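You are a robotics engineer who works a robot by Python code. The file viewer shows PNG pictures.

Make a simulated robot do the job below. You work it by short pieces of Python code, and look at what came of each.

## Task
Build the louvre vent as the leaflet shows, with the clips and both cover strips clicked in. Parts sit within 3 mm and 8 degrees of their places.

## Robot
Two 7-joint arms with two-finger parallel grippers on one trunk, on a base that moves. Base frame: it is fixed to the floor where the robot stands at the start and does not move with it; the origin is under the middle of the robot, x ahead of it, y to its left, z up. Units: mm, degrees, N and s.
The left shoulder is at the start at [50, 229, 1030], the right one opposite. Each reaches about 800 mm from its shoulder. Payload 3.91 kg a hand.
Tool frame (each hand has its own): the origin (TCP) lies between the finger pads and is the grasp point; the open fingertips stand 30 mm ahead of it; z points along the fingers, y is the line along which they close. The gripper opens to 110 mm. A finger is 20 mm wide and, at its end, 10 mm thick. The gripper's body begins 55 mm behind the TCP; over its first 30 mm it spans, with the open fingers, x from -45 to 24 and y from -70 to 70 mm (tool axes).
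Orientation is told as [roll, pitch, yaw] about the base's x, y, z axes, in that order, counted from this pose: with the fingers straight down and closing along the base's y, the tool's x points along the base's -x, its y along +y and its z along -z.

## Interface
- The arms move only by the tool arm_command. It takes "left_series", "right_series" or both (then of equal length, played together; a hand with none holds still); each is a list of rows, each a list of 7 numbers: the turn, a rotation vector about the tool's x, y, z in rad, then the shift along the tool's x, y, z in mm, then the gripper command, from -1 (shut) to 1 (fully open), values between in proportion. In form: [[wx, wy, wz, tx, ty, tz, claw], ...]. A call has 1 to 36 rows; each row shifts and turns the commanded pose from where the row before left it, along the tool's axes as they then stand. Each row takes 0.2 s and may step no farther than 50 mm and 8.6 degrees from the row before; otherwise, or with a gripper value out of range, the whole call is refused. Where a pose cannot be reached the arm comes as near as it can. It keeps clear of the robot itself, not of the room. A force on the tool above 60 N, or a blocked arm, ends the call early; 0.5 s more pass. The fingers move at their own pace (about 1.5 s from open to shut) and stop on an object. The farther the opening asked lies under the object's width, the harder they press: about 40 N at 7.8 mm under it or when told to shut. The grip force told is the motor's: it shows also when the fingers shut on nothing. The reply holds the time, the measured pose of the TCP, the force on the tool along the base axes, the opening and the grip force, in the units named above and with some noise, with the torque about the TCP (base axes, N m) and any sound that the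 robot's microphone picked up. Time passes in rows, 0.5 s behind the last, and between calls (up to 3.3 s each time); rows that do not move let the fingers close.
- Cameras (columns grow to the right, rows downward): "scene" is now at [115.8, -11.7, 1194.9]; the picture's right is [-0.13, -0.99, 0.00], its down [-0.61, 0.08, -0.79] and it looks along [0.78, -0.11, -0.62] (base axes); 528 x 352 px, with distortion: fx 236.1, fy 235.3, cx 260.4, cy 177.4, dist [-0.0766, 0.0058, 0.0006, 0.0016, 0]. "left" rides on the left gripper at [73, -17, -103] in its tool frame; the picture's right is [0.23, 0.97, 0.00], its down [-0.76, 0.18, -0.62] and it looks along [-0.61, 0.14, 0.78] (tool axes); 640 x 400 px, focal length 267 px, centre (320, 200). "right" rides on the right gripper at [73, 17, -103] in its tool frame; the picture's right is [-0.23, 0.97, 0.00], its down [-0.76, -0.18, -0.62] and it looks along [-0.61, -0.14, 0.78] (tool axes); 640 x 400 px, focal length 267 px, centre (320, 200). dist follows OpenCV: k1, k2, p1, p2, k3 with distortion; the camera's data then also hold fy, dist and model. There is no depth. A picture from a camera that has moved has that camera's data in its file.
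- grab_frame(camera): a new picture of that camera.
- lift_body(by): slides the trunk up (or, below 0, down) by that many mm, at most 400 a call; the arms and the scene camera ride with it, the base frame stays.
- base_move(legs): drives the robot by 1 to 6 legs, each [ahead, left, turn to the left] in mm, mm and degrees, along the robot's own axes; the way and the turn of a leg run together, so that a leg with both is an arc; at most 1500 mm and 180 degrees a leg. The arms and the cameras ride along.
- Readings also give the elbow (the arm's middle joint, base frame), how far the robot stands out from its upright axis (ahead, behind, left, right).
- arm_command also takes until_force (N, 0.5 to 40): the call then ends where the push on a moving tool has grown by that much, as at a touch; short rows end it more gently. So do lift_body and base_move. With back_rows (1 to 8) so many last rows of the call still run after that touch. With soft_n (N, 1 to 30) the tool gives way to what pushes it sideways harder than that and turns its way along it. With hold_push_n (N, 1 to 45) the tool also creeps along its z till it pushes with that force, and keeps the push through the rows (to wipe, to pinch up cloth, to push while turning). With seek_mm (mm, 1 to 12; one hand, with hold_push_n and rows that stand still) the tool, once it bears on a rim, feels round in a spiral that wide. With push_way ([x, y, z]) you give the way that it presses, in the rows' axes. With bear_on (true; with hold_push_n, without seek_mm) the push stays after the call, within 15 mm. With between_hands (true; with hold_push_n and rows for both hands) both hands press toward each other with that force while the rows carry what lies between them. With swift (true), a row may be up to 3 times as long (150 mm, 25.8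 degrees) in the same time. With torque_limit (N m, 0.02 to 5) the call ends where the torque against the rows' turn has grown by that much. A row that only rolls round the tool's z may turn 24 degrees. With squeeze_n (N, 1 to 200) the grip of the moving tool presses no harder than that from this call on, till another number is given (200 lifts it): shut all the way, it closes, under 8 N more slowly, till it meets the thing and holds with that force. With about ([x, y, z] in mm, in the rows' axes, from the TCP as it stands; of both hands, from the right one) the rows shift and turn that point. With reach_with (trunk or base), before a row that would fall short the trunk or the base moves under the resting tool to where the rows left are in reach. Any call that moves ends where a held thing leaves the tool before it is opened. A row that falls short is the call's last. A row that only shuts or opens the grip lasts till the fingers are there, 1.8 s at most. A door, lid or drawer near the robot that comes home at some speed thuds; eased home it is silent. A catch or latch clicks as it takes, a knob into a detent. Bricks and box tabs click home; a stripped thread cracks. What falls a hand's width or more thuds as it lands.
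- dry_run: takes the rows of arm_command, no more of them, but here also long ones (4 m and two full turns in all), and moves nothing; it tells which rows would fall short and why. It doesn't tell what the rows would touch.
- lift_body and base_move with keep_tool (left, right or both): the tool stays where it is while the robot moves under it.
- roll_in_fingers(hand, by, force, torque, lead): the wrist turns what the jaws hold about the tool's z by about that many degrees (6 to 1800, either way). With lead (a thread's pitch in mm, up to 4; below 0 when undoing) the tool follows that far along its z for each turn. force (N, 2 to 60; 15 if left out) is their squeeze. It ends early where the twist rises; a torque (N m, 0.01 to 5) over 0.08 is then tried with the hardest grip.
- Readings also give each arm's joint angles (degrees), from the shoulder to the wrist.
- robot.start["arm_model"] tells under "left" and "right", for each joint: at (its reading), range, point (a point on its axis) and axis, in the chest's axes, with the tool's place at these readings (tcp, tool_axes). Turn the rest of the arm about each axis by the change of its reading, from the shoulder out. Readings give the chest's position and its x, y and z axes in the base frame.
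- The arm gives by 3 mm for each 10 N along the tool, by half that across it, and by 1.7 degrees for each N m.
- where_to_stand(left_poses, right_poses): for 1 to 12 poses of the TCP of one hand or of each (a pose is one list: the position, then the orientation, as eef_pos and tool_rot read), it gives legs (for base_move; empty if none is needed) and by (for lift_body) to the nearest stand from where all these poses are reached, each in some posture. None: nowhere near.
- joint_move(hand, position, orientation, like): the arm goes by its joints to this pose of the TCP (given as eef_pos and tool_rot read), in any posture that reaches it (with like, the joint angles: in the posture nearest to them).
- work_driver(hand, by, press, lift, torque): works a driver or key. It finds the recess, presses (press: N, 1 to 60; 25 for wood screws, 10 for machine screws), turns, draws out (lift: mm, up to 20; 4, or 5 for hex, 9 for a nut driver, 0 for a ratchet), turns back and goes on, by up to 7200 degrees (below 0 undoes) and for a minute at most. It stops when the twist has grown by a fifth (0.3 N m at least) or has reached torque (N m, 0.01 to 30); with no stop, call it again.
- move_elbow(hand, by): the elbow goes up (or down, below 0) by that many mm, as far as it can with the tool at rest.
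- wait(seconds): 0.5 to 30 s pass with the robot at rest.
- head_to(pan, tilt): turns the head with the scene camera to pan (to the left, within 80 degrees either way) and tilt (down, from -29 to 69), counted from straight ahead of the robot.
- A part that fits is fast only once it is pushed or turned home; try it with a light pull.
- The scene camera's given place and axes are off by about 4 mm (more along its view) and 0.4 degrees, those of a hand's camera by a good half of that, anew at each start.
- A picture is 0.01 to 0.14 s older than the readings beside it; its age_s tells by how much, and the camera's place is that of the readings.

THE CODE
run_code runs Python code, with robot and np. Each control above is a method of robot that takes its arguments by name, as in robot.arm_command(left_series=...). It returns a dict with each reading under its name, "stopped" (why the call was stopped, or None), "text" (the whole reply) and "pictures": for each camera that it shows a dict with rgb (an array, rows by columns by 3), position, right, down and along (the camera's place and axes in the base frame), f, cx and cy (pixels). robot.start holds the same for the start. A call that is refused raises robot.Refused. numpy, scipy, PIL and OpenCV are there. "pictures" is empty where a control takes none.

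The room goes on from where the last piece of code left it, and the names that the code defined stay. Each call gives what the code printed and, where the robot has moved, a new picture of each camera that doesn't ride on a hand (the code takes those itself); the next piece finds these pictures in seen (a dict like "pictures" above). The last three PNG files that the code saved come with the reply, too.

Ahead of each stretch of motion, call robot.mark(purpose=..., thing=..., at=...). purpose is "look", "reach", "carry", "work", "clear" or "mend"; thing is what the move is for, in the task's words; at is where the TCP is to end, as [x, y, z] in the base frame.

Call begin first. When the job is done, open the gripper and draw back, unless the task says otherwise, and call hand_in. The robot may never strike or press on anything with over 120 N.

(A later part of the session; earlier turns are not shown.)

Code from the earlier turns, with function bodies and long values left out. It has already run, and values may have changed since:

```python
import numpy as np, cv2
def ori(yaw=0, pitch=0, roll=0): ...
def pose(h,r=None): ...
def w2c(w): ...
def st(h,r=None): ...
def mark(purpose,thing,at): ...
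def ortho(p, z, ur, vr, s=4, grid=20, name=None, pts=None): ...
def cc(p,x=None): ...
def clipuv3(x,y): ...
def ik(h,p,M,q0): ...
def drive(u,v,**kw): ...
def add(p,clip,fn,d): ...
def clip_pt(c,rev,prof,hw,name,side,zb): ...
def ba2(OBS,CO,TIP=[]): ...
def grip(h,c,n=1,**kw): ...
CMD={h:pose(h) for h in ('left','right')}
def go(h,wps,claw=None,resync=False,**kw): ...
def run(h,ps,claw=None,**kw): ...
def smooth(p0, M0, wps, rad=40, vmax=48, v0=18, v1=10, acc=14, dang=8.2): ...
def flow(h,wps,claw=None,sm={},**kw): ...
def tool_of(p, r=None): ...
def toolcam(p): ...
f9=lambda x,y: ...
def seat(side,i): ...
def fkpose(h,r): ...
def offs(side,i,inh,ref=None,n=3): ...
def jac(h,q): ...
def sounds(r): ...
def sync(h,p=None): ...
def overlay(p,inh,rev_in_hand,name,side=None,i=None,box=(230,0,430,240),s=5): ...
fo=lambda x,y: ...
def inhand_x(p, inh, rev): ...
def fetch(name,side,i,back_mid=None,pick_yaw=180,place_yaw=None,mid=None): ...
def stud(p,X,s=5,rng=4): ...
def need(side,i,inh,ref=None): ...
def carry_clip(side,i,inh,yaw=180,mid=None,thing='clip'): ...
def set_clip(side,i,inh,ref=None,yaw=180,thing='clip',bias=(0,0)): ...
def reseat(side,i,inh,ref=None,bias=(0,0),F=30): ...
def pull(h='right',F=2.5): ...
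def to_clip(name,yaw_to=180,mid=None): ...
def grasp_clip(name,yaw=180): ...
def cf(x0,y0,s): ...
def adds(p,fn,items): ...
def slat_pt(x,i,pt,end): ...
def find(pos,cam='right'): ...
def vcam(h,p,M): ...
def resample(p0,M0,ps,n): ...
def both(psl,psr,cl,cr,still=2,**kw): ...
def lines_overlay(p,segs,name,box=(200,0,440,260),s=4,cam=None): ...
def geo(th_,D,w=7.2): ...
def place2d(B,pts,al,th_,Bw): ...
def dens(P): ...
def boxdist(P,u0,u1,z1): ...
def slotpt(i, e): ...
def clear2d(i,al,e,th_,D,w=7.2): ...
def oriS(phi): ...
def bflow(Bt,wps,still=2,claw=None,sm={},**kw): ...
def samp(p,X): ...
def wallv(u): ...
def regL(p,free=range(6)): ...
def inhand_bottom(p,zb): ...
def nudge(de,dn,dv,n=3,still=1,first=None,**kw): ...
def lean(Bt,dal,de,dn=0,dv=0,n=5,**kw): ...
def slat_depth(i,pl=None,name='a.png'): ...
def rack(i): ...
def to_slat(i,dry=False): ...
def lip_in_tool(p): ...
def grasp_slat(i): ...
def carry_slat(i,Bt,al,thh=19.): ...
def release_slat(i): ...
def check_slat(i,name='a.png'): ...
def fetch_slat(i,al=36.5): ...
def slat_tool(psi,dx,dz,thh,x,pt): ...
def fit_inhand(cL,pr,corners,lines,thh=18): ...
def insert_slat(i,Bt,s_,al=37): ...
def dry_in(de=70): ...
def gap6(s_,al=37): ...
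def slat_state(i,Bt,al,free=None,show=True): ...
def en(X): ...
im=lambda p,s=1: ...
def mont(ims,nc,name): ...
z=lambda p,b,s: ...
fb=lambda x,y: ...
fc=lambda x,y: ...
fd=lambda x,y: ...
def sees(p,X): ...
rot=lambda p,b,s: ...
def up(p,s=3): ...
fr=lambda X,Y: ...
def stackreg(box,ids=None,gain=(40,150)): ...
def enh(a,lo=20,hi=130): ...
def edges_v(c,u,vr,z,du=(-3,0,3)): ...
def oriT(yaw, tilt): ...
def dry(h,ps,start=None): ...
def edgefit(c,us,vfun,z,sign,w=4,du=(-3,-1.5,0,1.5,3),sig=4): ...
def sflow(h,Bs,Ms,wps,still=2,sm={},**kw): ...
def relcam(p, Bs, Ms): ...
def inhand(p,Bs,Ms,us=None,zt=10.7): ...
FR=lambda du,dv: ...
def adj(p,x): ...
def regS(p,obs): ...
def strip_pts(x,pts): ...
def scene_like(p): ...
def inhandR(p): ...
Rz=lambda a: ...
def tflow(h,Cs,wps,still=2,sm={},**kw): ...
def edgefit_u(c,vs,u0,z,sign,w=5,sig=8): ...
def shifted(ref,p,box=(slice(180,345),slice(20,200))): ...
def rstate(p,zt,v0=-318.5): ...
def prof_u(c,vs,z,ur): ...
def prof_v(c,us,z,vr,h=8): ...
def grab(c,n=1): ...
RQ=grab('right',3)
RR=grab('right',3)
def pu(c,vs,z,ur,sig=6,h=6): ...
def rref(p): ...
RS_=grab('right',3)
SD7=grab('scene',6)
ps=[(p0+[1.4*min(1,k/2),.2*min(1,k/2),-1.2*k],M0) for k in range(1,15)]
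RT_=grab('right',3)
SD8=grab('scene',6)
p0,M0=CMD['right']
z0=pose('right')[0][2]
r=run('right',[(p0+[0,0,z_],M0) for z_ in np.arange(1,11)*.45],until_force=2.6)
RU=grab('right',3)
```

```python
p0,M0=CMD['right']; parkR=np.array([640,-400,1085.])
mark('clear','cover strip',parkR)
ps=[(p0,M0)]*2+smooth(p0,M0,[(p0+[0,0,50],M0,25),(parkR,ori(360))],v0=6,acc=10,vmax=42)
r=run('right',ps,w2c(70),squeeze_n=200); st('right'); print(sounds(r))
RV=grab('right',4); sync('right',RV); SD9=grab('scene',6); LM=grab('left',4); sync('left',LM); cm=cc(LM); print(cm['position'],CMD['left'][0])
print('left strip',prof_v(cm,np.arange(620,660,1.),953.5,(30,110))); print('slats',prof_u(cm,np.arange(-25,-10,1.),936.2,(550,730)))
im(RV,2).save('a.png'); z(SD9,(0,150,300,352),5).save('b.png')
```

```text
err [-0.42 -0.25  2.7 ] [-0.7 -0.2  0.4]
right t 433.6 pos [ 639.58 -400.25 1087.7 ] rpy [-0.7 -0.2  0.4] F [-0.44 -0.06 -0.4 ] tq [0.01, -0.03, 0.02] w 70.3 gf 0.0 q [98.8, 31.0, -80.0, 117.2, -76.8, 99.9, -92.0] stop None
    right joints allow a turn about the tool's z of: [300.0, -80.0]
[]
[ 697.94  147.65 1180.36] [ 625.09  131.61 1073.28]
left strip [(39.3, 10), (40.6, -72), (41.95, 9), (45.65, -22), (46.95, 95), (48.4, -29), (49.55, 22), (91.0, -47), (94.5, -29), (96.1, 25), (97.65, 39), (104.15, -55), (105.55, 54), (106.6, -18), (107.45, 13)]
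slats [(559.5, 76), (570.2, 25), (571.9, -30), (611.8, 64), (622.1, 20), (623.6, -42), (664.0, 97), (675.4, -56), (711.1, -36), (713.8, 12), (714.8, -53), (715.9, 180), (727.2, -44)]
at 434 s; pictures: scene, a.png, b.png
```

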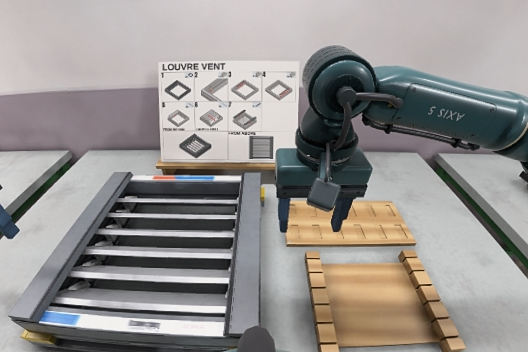

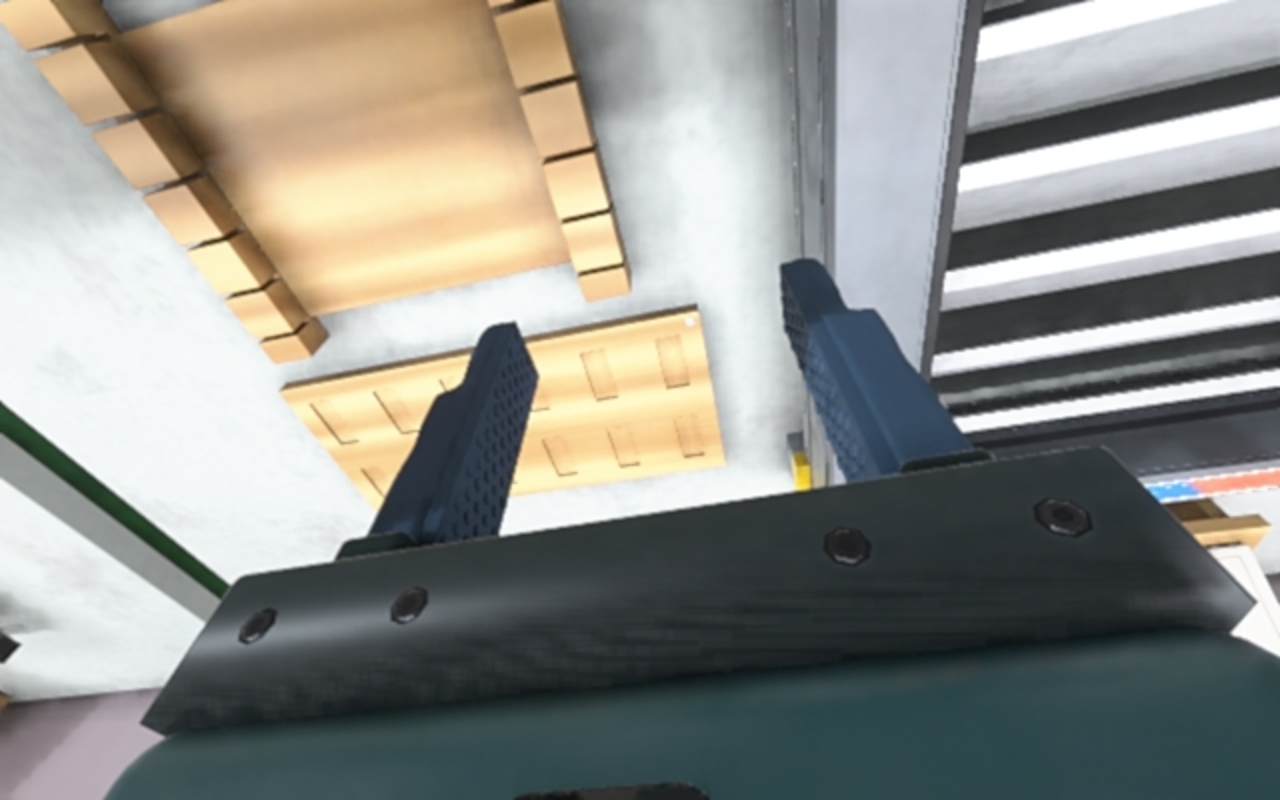

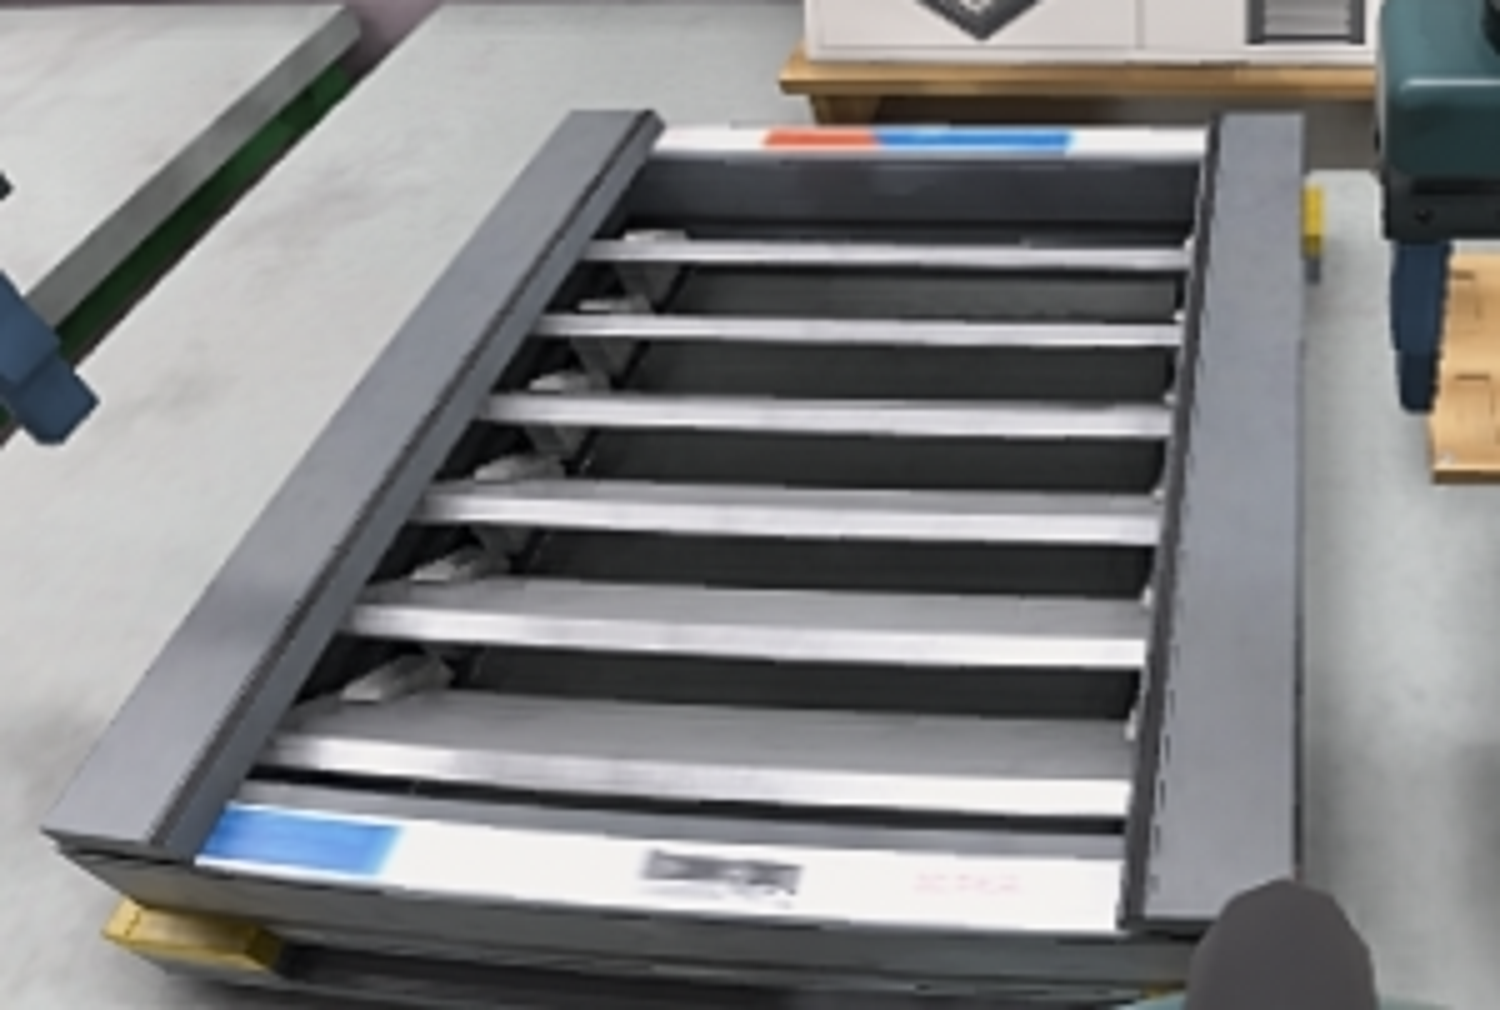

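```python
print('far ends: left',pu(SD9,np.arange(60,88,1.),952.5,(905,950),sig=12,h=2),'right',pu(SD9,np.arange(-312,-282,1.),952.5,(905,950),sig=12,h=2))
print('frame far: ',pu(SD9,np.arange(10,36,1.),941.5,(915,945),sig=12,h=2),pu(SD9,np.arange(-262,-240,1.),941.5,(915,945),sig=12,h=2))
p0,M0=CMD['left']; q=np.array([720,64.3,990.])
mark('reach','cover strip',q+[0,0,-13.5])
d=dry('left',[(q+[0,0,30],ori(180)),(q+[0,0,-14],ori(180))]); print(d)
if 'every row' in d:
    r=flow('left',[(q+[-4,3,38],ori(180),22),(q+[0,0,2],ori(180))],w2c(68),sm=dict(v0=12,v1=5,acc=10,vmax=38)); st('left')
    LN=grab('left',3); c=cc(LN); print(tool_of(LN)[0])
    print('left strip',prof_v(c,np.arange(745,780,1.),955,(30,100))); print('slats',prof_u(c,np.arange(-25,-10,1.),936.2,(640,790)))
    ortho(c,955,(660,800),(10,120),s=6,grid=10,name='a.png')
```

```text
far ends: left [(931.5, 11)] right [(929.5, -10), (945.9, 2)]
frame far:  [(929.6, -6)] [(929.8, -18), (938.7, 2)]
every row is in reach
   err [-0.74  0.73 -1.8 ] [-0.2  0.1 -0.1]
left t 435.5 pos [719.26  65.03 990.2 ] rpy [  0.2  -0.1 179.9] F [-1.01  0.15 -0.6 ] tq [0.03, -0.01, 0.04] w 68.2 gf 0.1 q [94.7, 72.0, -95.3, 102.0, -88.6, 88.9, 29.6] stop None
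    left joints allow a turn about the tool's z of: [200.0, -140.0]
[720.63  65.56 993.25]
left strip [(41.0, 24), (41.9, -109), (42.75, 30), (47.3, -44), (48.15, 142), (50.0, -47), (50.75, 58), (92.9, -64), (93.8, 96), (94.6, -9)]
slats [(695.8, 34), (717.0, 75), (727.4, 25), (728.6, -58), (769.3, 111), (780.6, -59)]
at 435 s; pictures: scene, a.png
```

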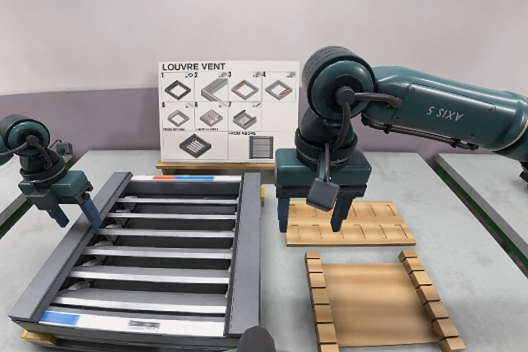

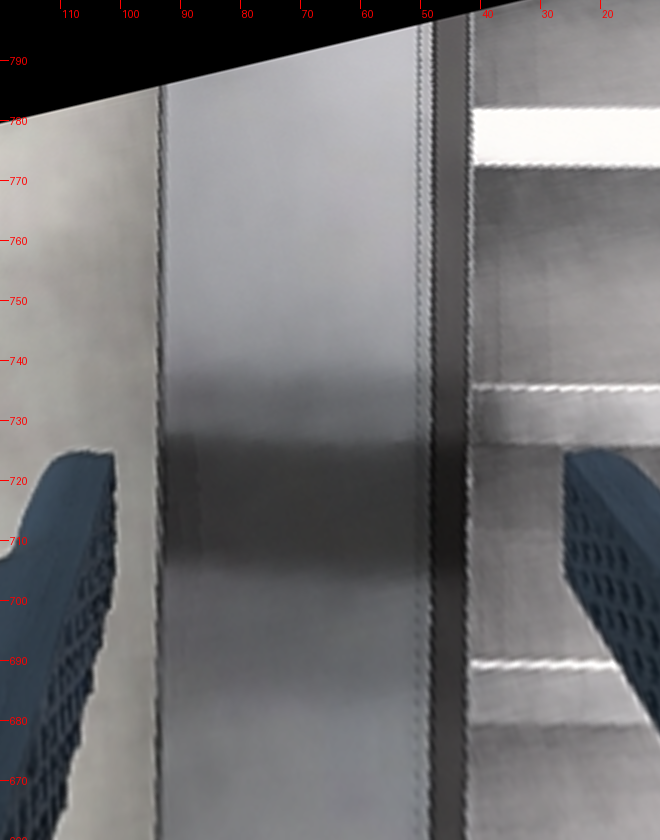

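```python
p0,M0=CMD['left']; dl=np.array([0,.9,-14.3])
r=run('left',[(p0+dl*t,M0) for t in (.25,.6,.87,1,1)],w2c(62),until_force=3); st('left')
if not r['stopped']:
    r=grip('left',-1,squeeze_n=18); st('left'); print(sounds(r))
    LO=grab('left',3); c=cc(LO); print(tool_of(LO)[0]); print('slats',prof_u(c,np.arange(-25,-10,1.),936.2,(640,790)))
    if 50<r['left_width']<55:
        p0,M0=CMD['left']; z0=pose('left')[0][2]; Fz=r['left_force'][2]
        mark('work','cover strip',p0+[0,0,1])
        r=run('left',[(p0+[0,0,z_],M0) for z_ in np.arange(1,11)*.5],until_force=float(np.clip(3.6+Fz,2.5,5))); st('left'); print(sounds(r),'rose',pose('left')[0][2]-z0)
        LP=grab('left',3); c=cc(LP); print(tool_of(LP)[0]); print('slats',prof_u(c,np.arange(-25,-10,1.),936.2,(640,790)))
        mont([z(LO,(180,0,480,250),2.6),z(LP,(180,0,480,250),2.6)],2,'a.png')
```

```text
err [-1.38 -0.79 -2.  ] [-0.2  0.1 -0.1]
left t 436.6 pos [718.62  64.41 975.7 ] rpy [  0.2  -0.1 179.9] F [-0.26  1.36 -0.4 ] tq [-0.0, -0.01, 0.01] w 62.1 gf 0.1 q [92.9, 71.9, -95.9, 102.0, -89.7, 86.8, 29.6] stop None
    left joints allow a turn about the tool's z of: [200.0, -140.0]
left t 437.7 pos [719.47  64.11 975.8 ] rpy [   0.    -0.1 -179.9] F [0.55 2.14 0.9 ] tq [-0.06, 0.01, -0.06] w 52.4 gf 14.9 q [92.9, 72.0, -95.9, 101.9, -89.8, 86.8, 29.5] stop None
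    left joints allow a turn about the tool's z of: [200.0, -140.0]
[]
[719.26  66.79 976.85]
slats [(674.3, 13), (716.1, 68), (726.4, 20), (727.6, -51), (768.1, 114), (779.3, -57)]
left t 439.7 pos [719.41  64.24 975.9 ] rpy [  0.2   0.  180. ] F [-0.    1.49  0.  ] tq [-0.04, 0.04, -0.02] w 52.5 gf 14.9 q [92.8, 72.1, -95.7, 101.8, -89.6, 86.8, 29.3] stop stopped in row 7 (left hand): the force on the tool changed by as much as was asked; the commanded pose now lies on the row's line, as far along as the tool got
    left joints allow a turn about the tool's z of: [200.0, -140.0]
    stopped in row 7 (left hand): the force on the tool changed by as much as was asked; the commanded pose now lies on the row's line, as far along as the tool got
[] rose 0.10000000000002274
[720.03  65.49 976.92]
slats [(644.8, -12), (675.2, 13), (716.8, 70), (727.1, 22), (728.4, -53), (768.8, 116), (780.0, -57)]
at 440 s; pictures: scene, a.png
```

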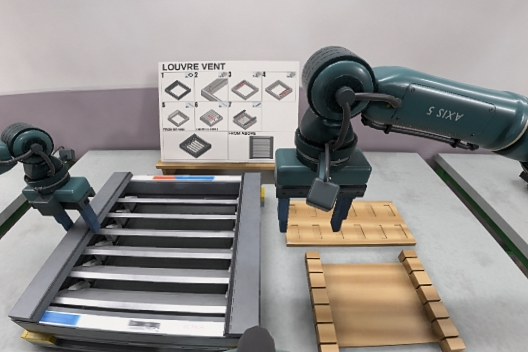

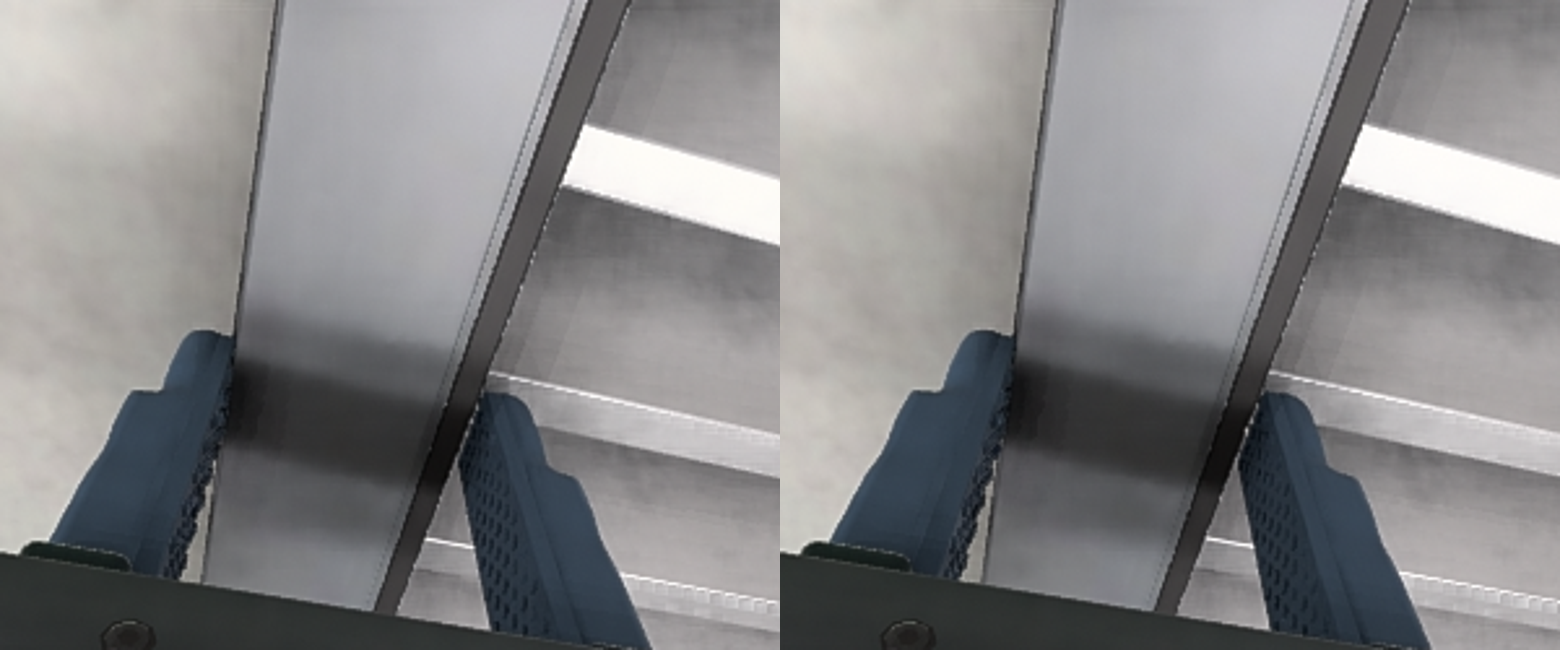

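```python
sync('left'); p0,M0=CMD['left']; parkL=np.array([640,130,1095.])
mark('clear','cover strip',parkL)
ps=[(p0,M0)]*2+smooth(p0,M0,[(p0+[0,0,50],M0,25),(parkL,ori(180))],v0=6,acc=10,vmax=42)
r=run('left',ps,w2c(72),squeeze_n=200); st('left'); st('right'); print(sounds(r))
LZ=grab('left',4); RZ=grab('right',4); SZ=grab('scene',8)
mont([im(LZ,1.2),im(RZ,1.2)],2,'a.png')
FRz=lambda du,dv,z_:FR(du,dv)*[1,1,0]+[0,0,z_]
ortho(SZ,940,(490,960),(-360,130),s=2.4,grid=20,name='b.png')
for v0 in (10,-115,-245):
    print(v0,[u for u,g_ in prof_u(SZ,np.arange(v0-8,v0+8,1.),936.2,(560,850)) if g_>18])
```

```text
err [0.5 0.8 0. ] [ 0.3 -0.2  0. ]
left t 442.2 pos [ 640.5  130.8 1095. ] rpy [  -0.3    0.2 -180. ] F [ 0.11  0.6  -0.5 ] tq [-0.02, -0.0, -0.03] w 72.3 gf 0.1 q [104.0, 87.3, -84.7, 107.7, -83.6, 108.0, 21.0] stop None
    left joints allow a turn about the tool's z of: [190.0, -150.0]
right t 442.2 pos [ 641.1  -400.16 1087.6 ] rpy [-0.7 -0.1  0.3] F [-0.2  -0.57 -0.8 ] tq [-0.02, 0.02, 0.0] w 70.3 gf 0.1 q [98.8, 30.8, -80.0, 117.1, -76.8, 99.9, -92.1] stop None
    left joints allow a turn about the tool's z of: [190.0, -150.0]
[]
10 [564.6, 616.0, 668.8, 720.5, 772.9, 824.7]
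-115 [563.9, 615.6, 667.2, 719.3, 771.5, 825.1]
-245 [563.6, 615.8, 667.2, 719.6, 771.6, 822.5]
at 442 s; pictures: scene, a.png, b.png
```

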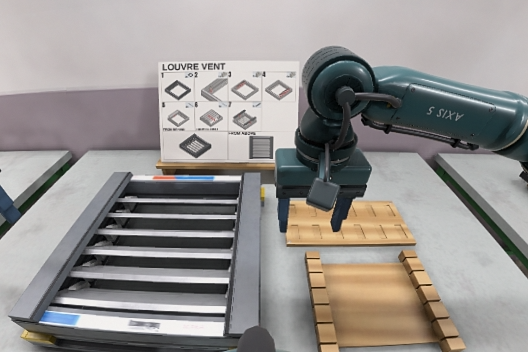

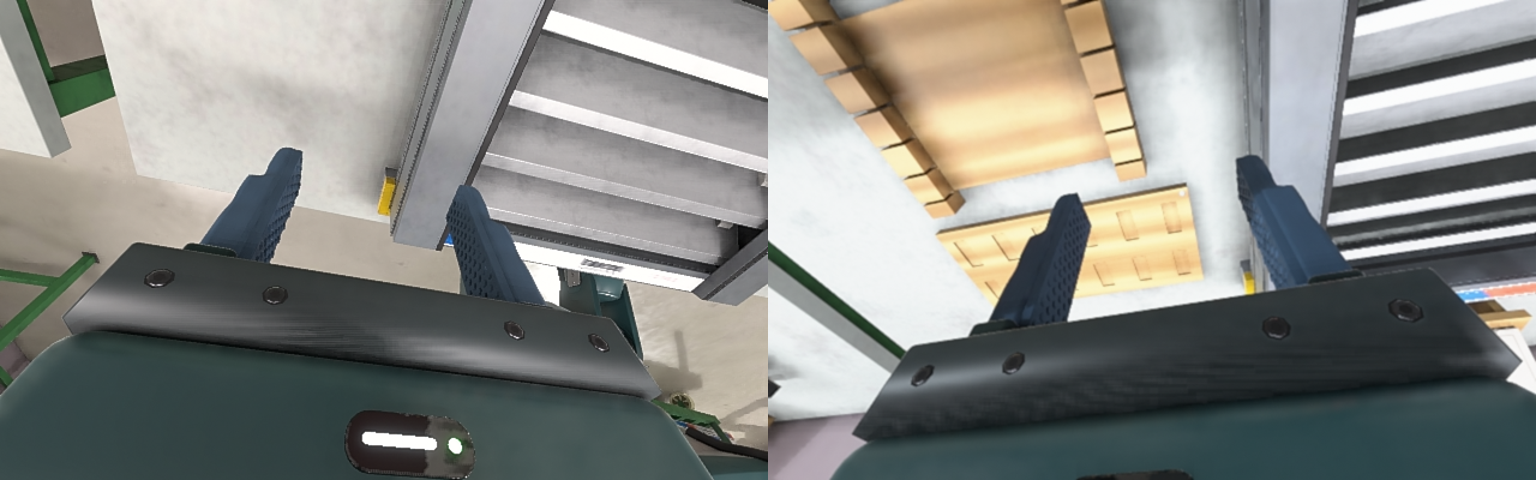

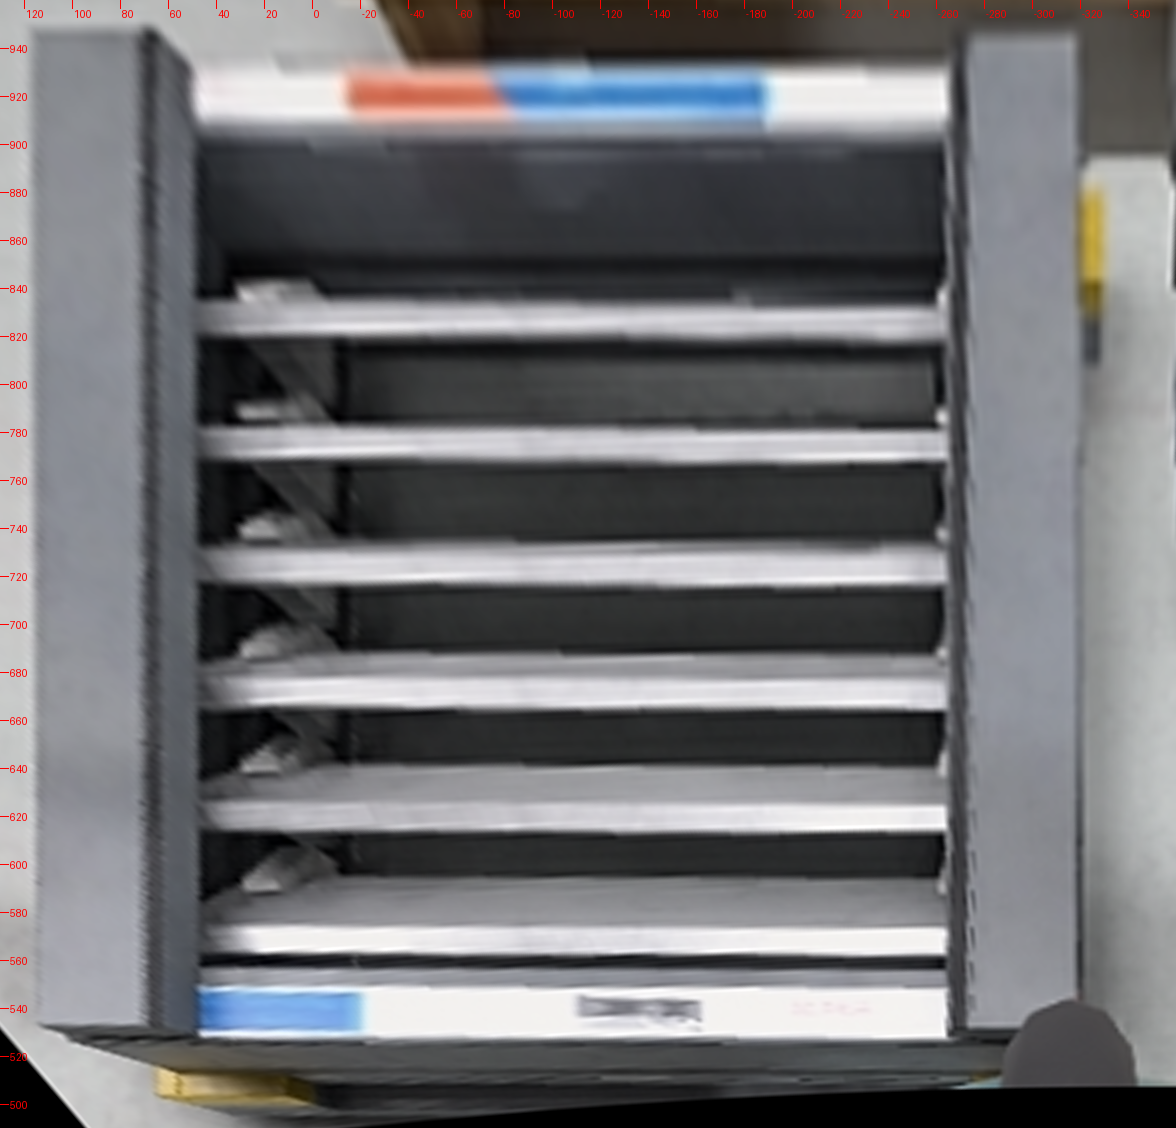

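Request:
hand_in()

```text
Handed in.
```

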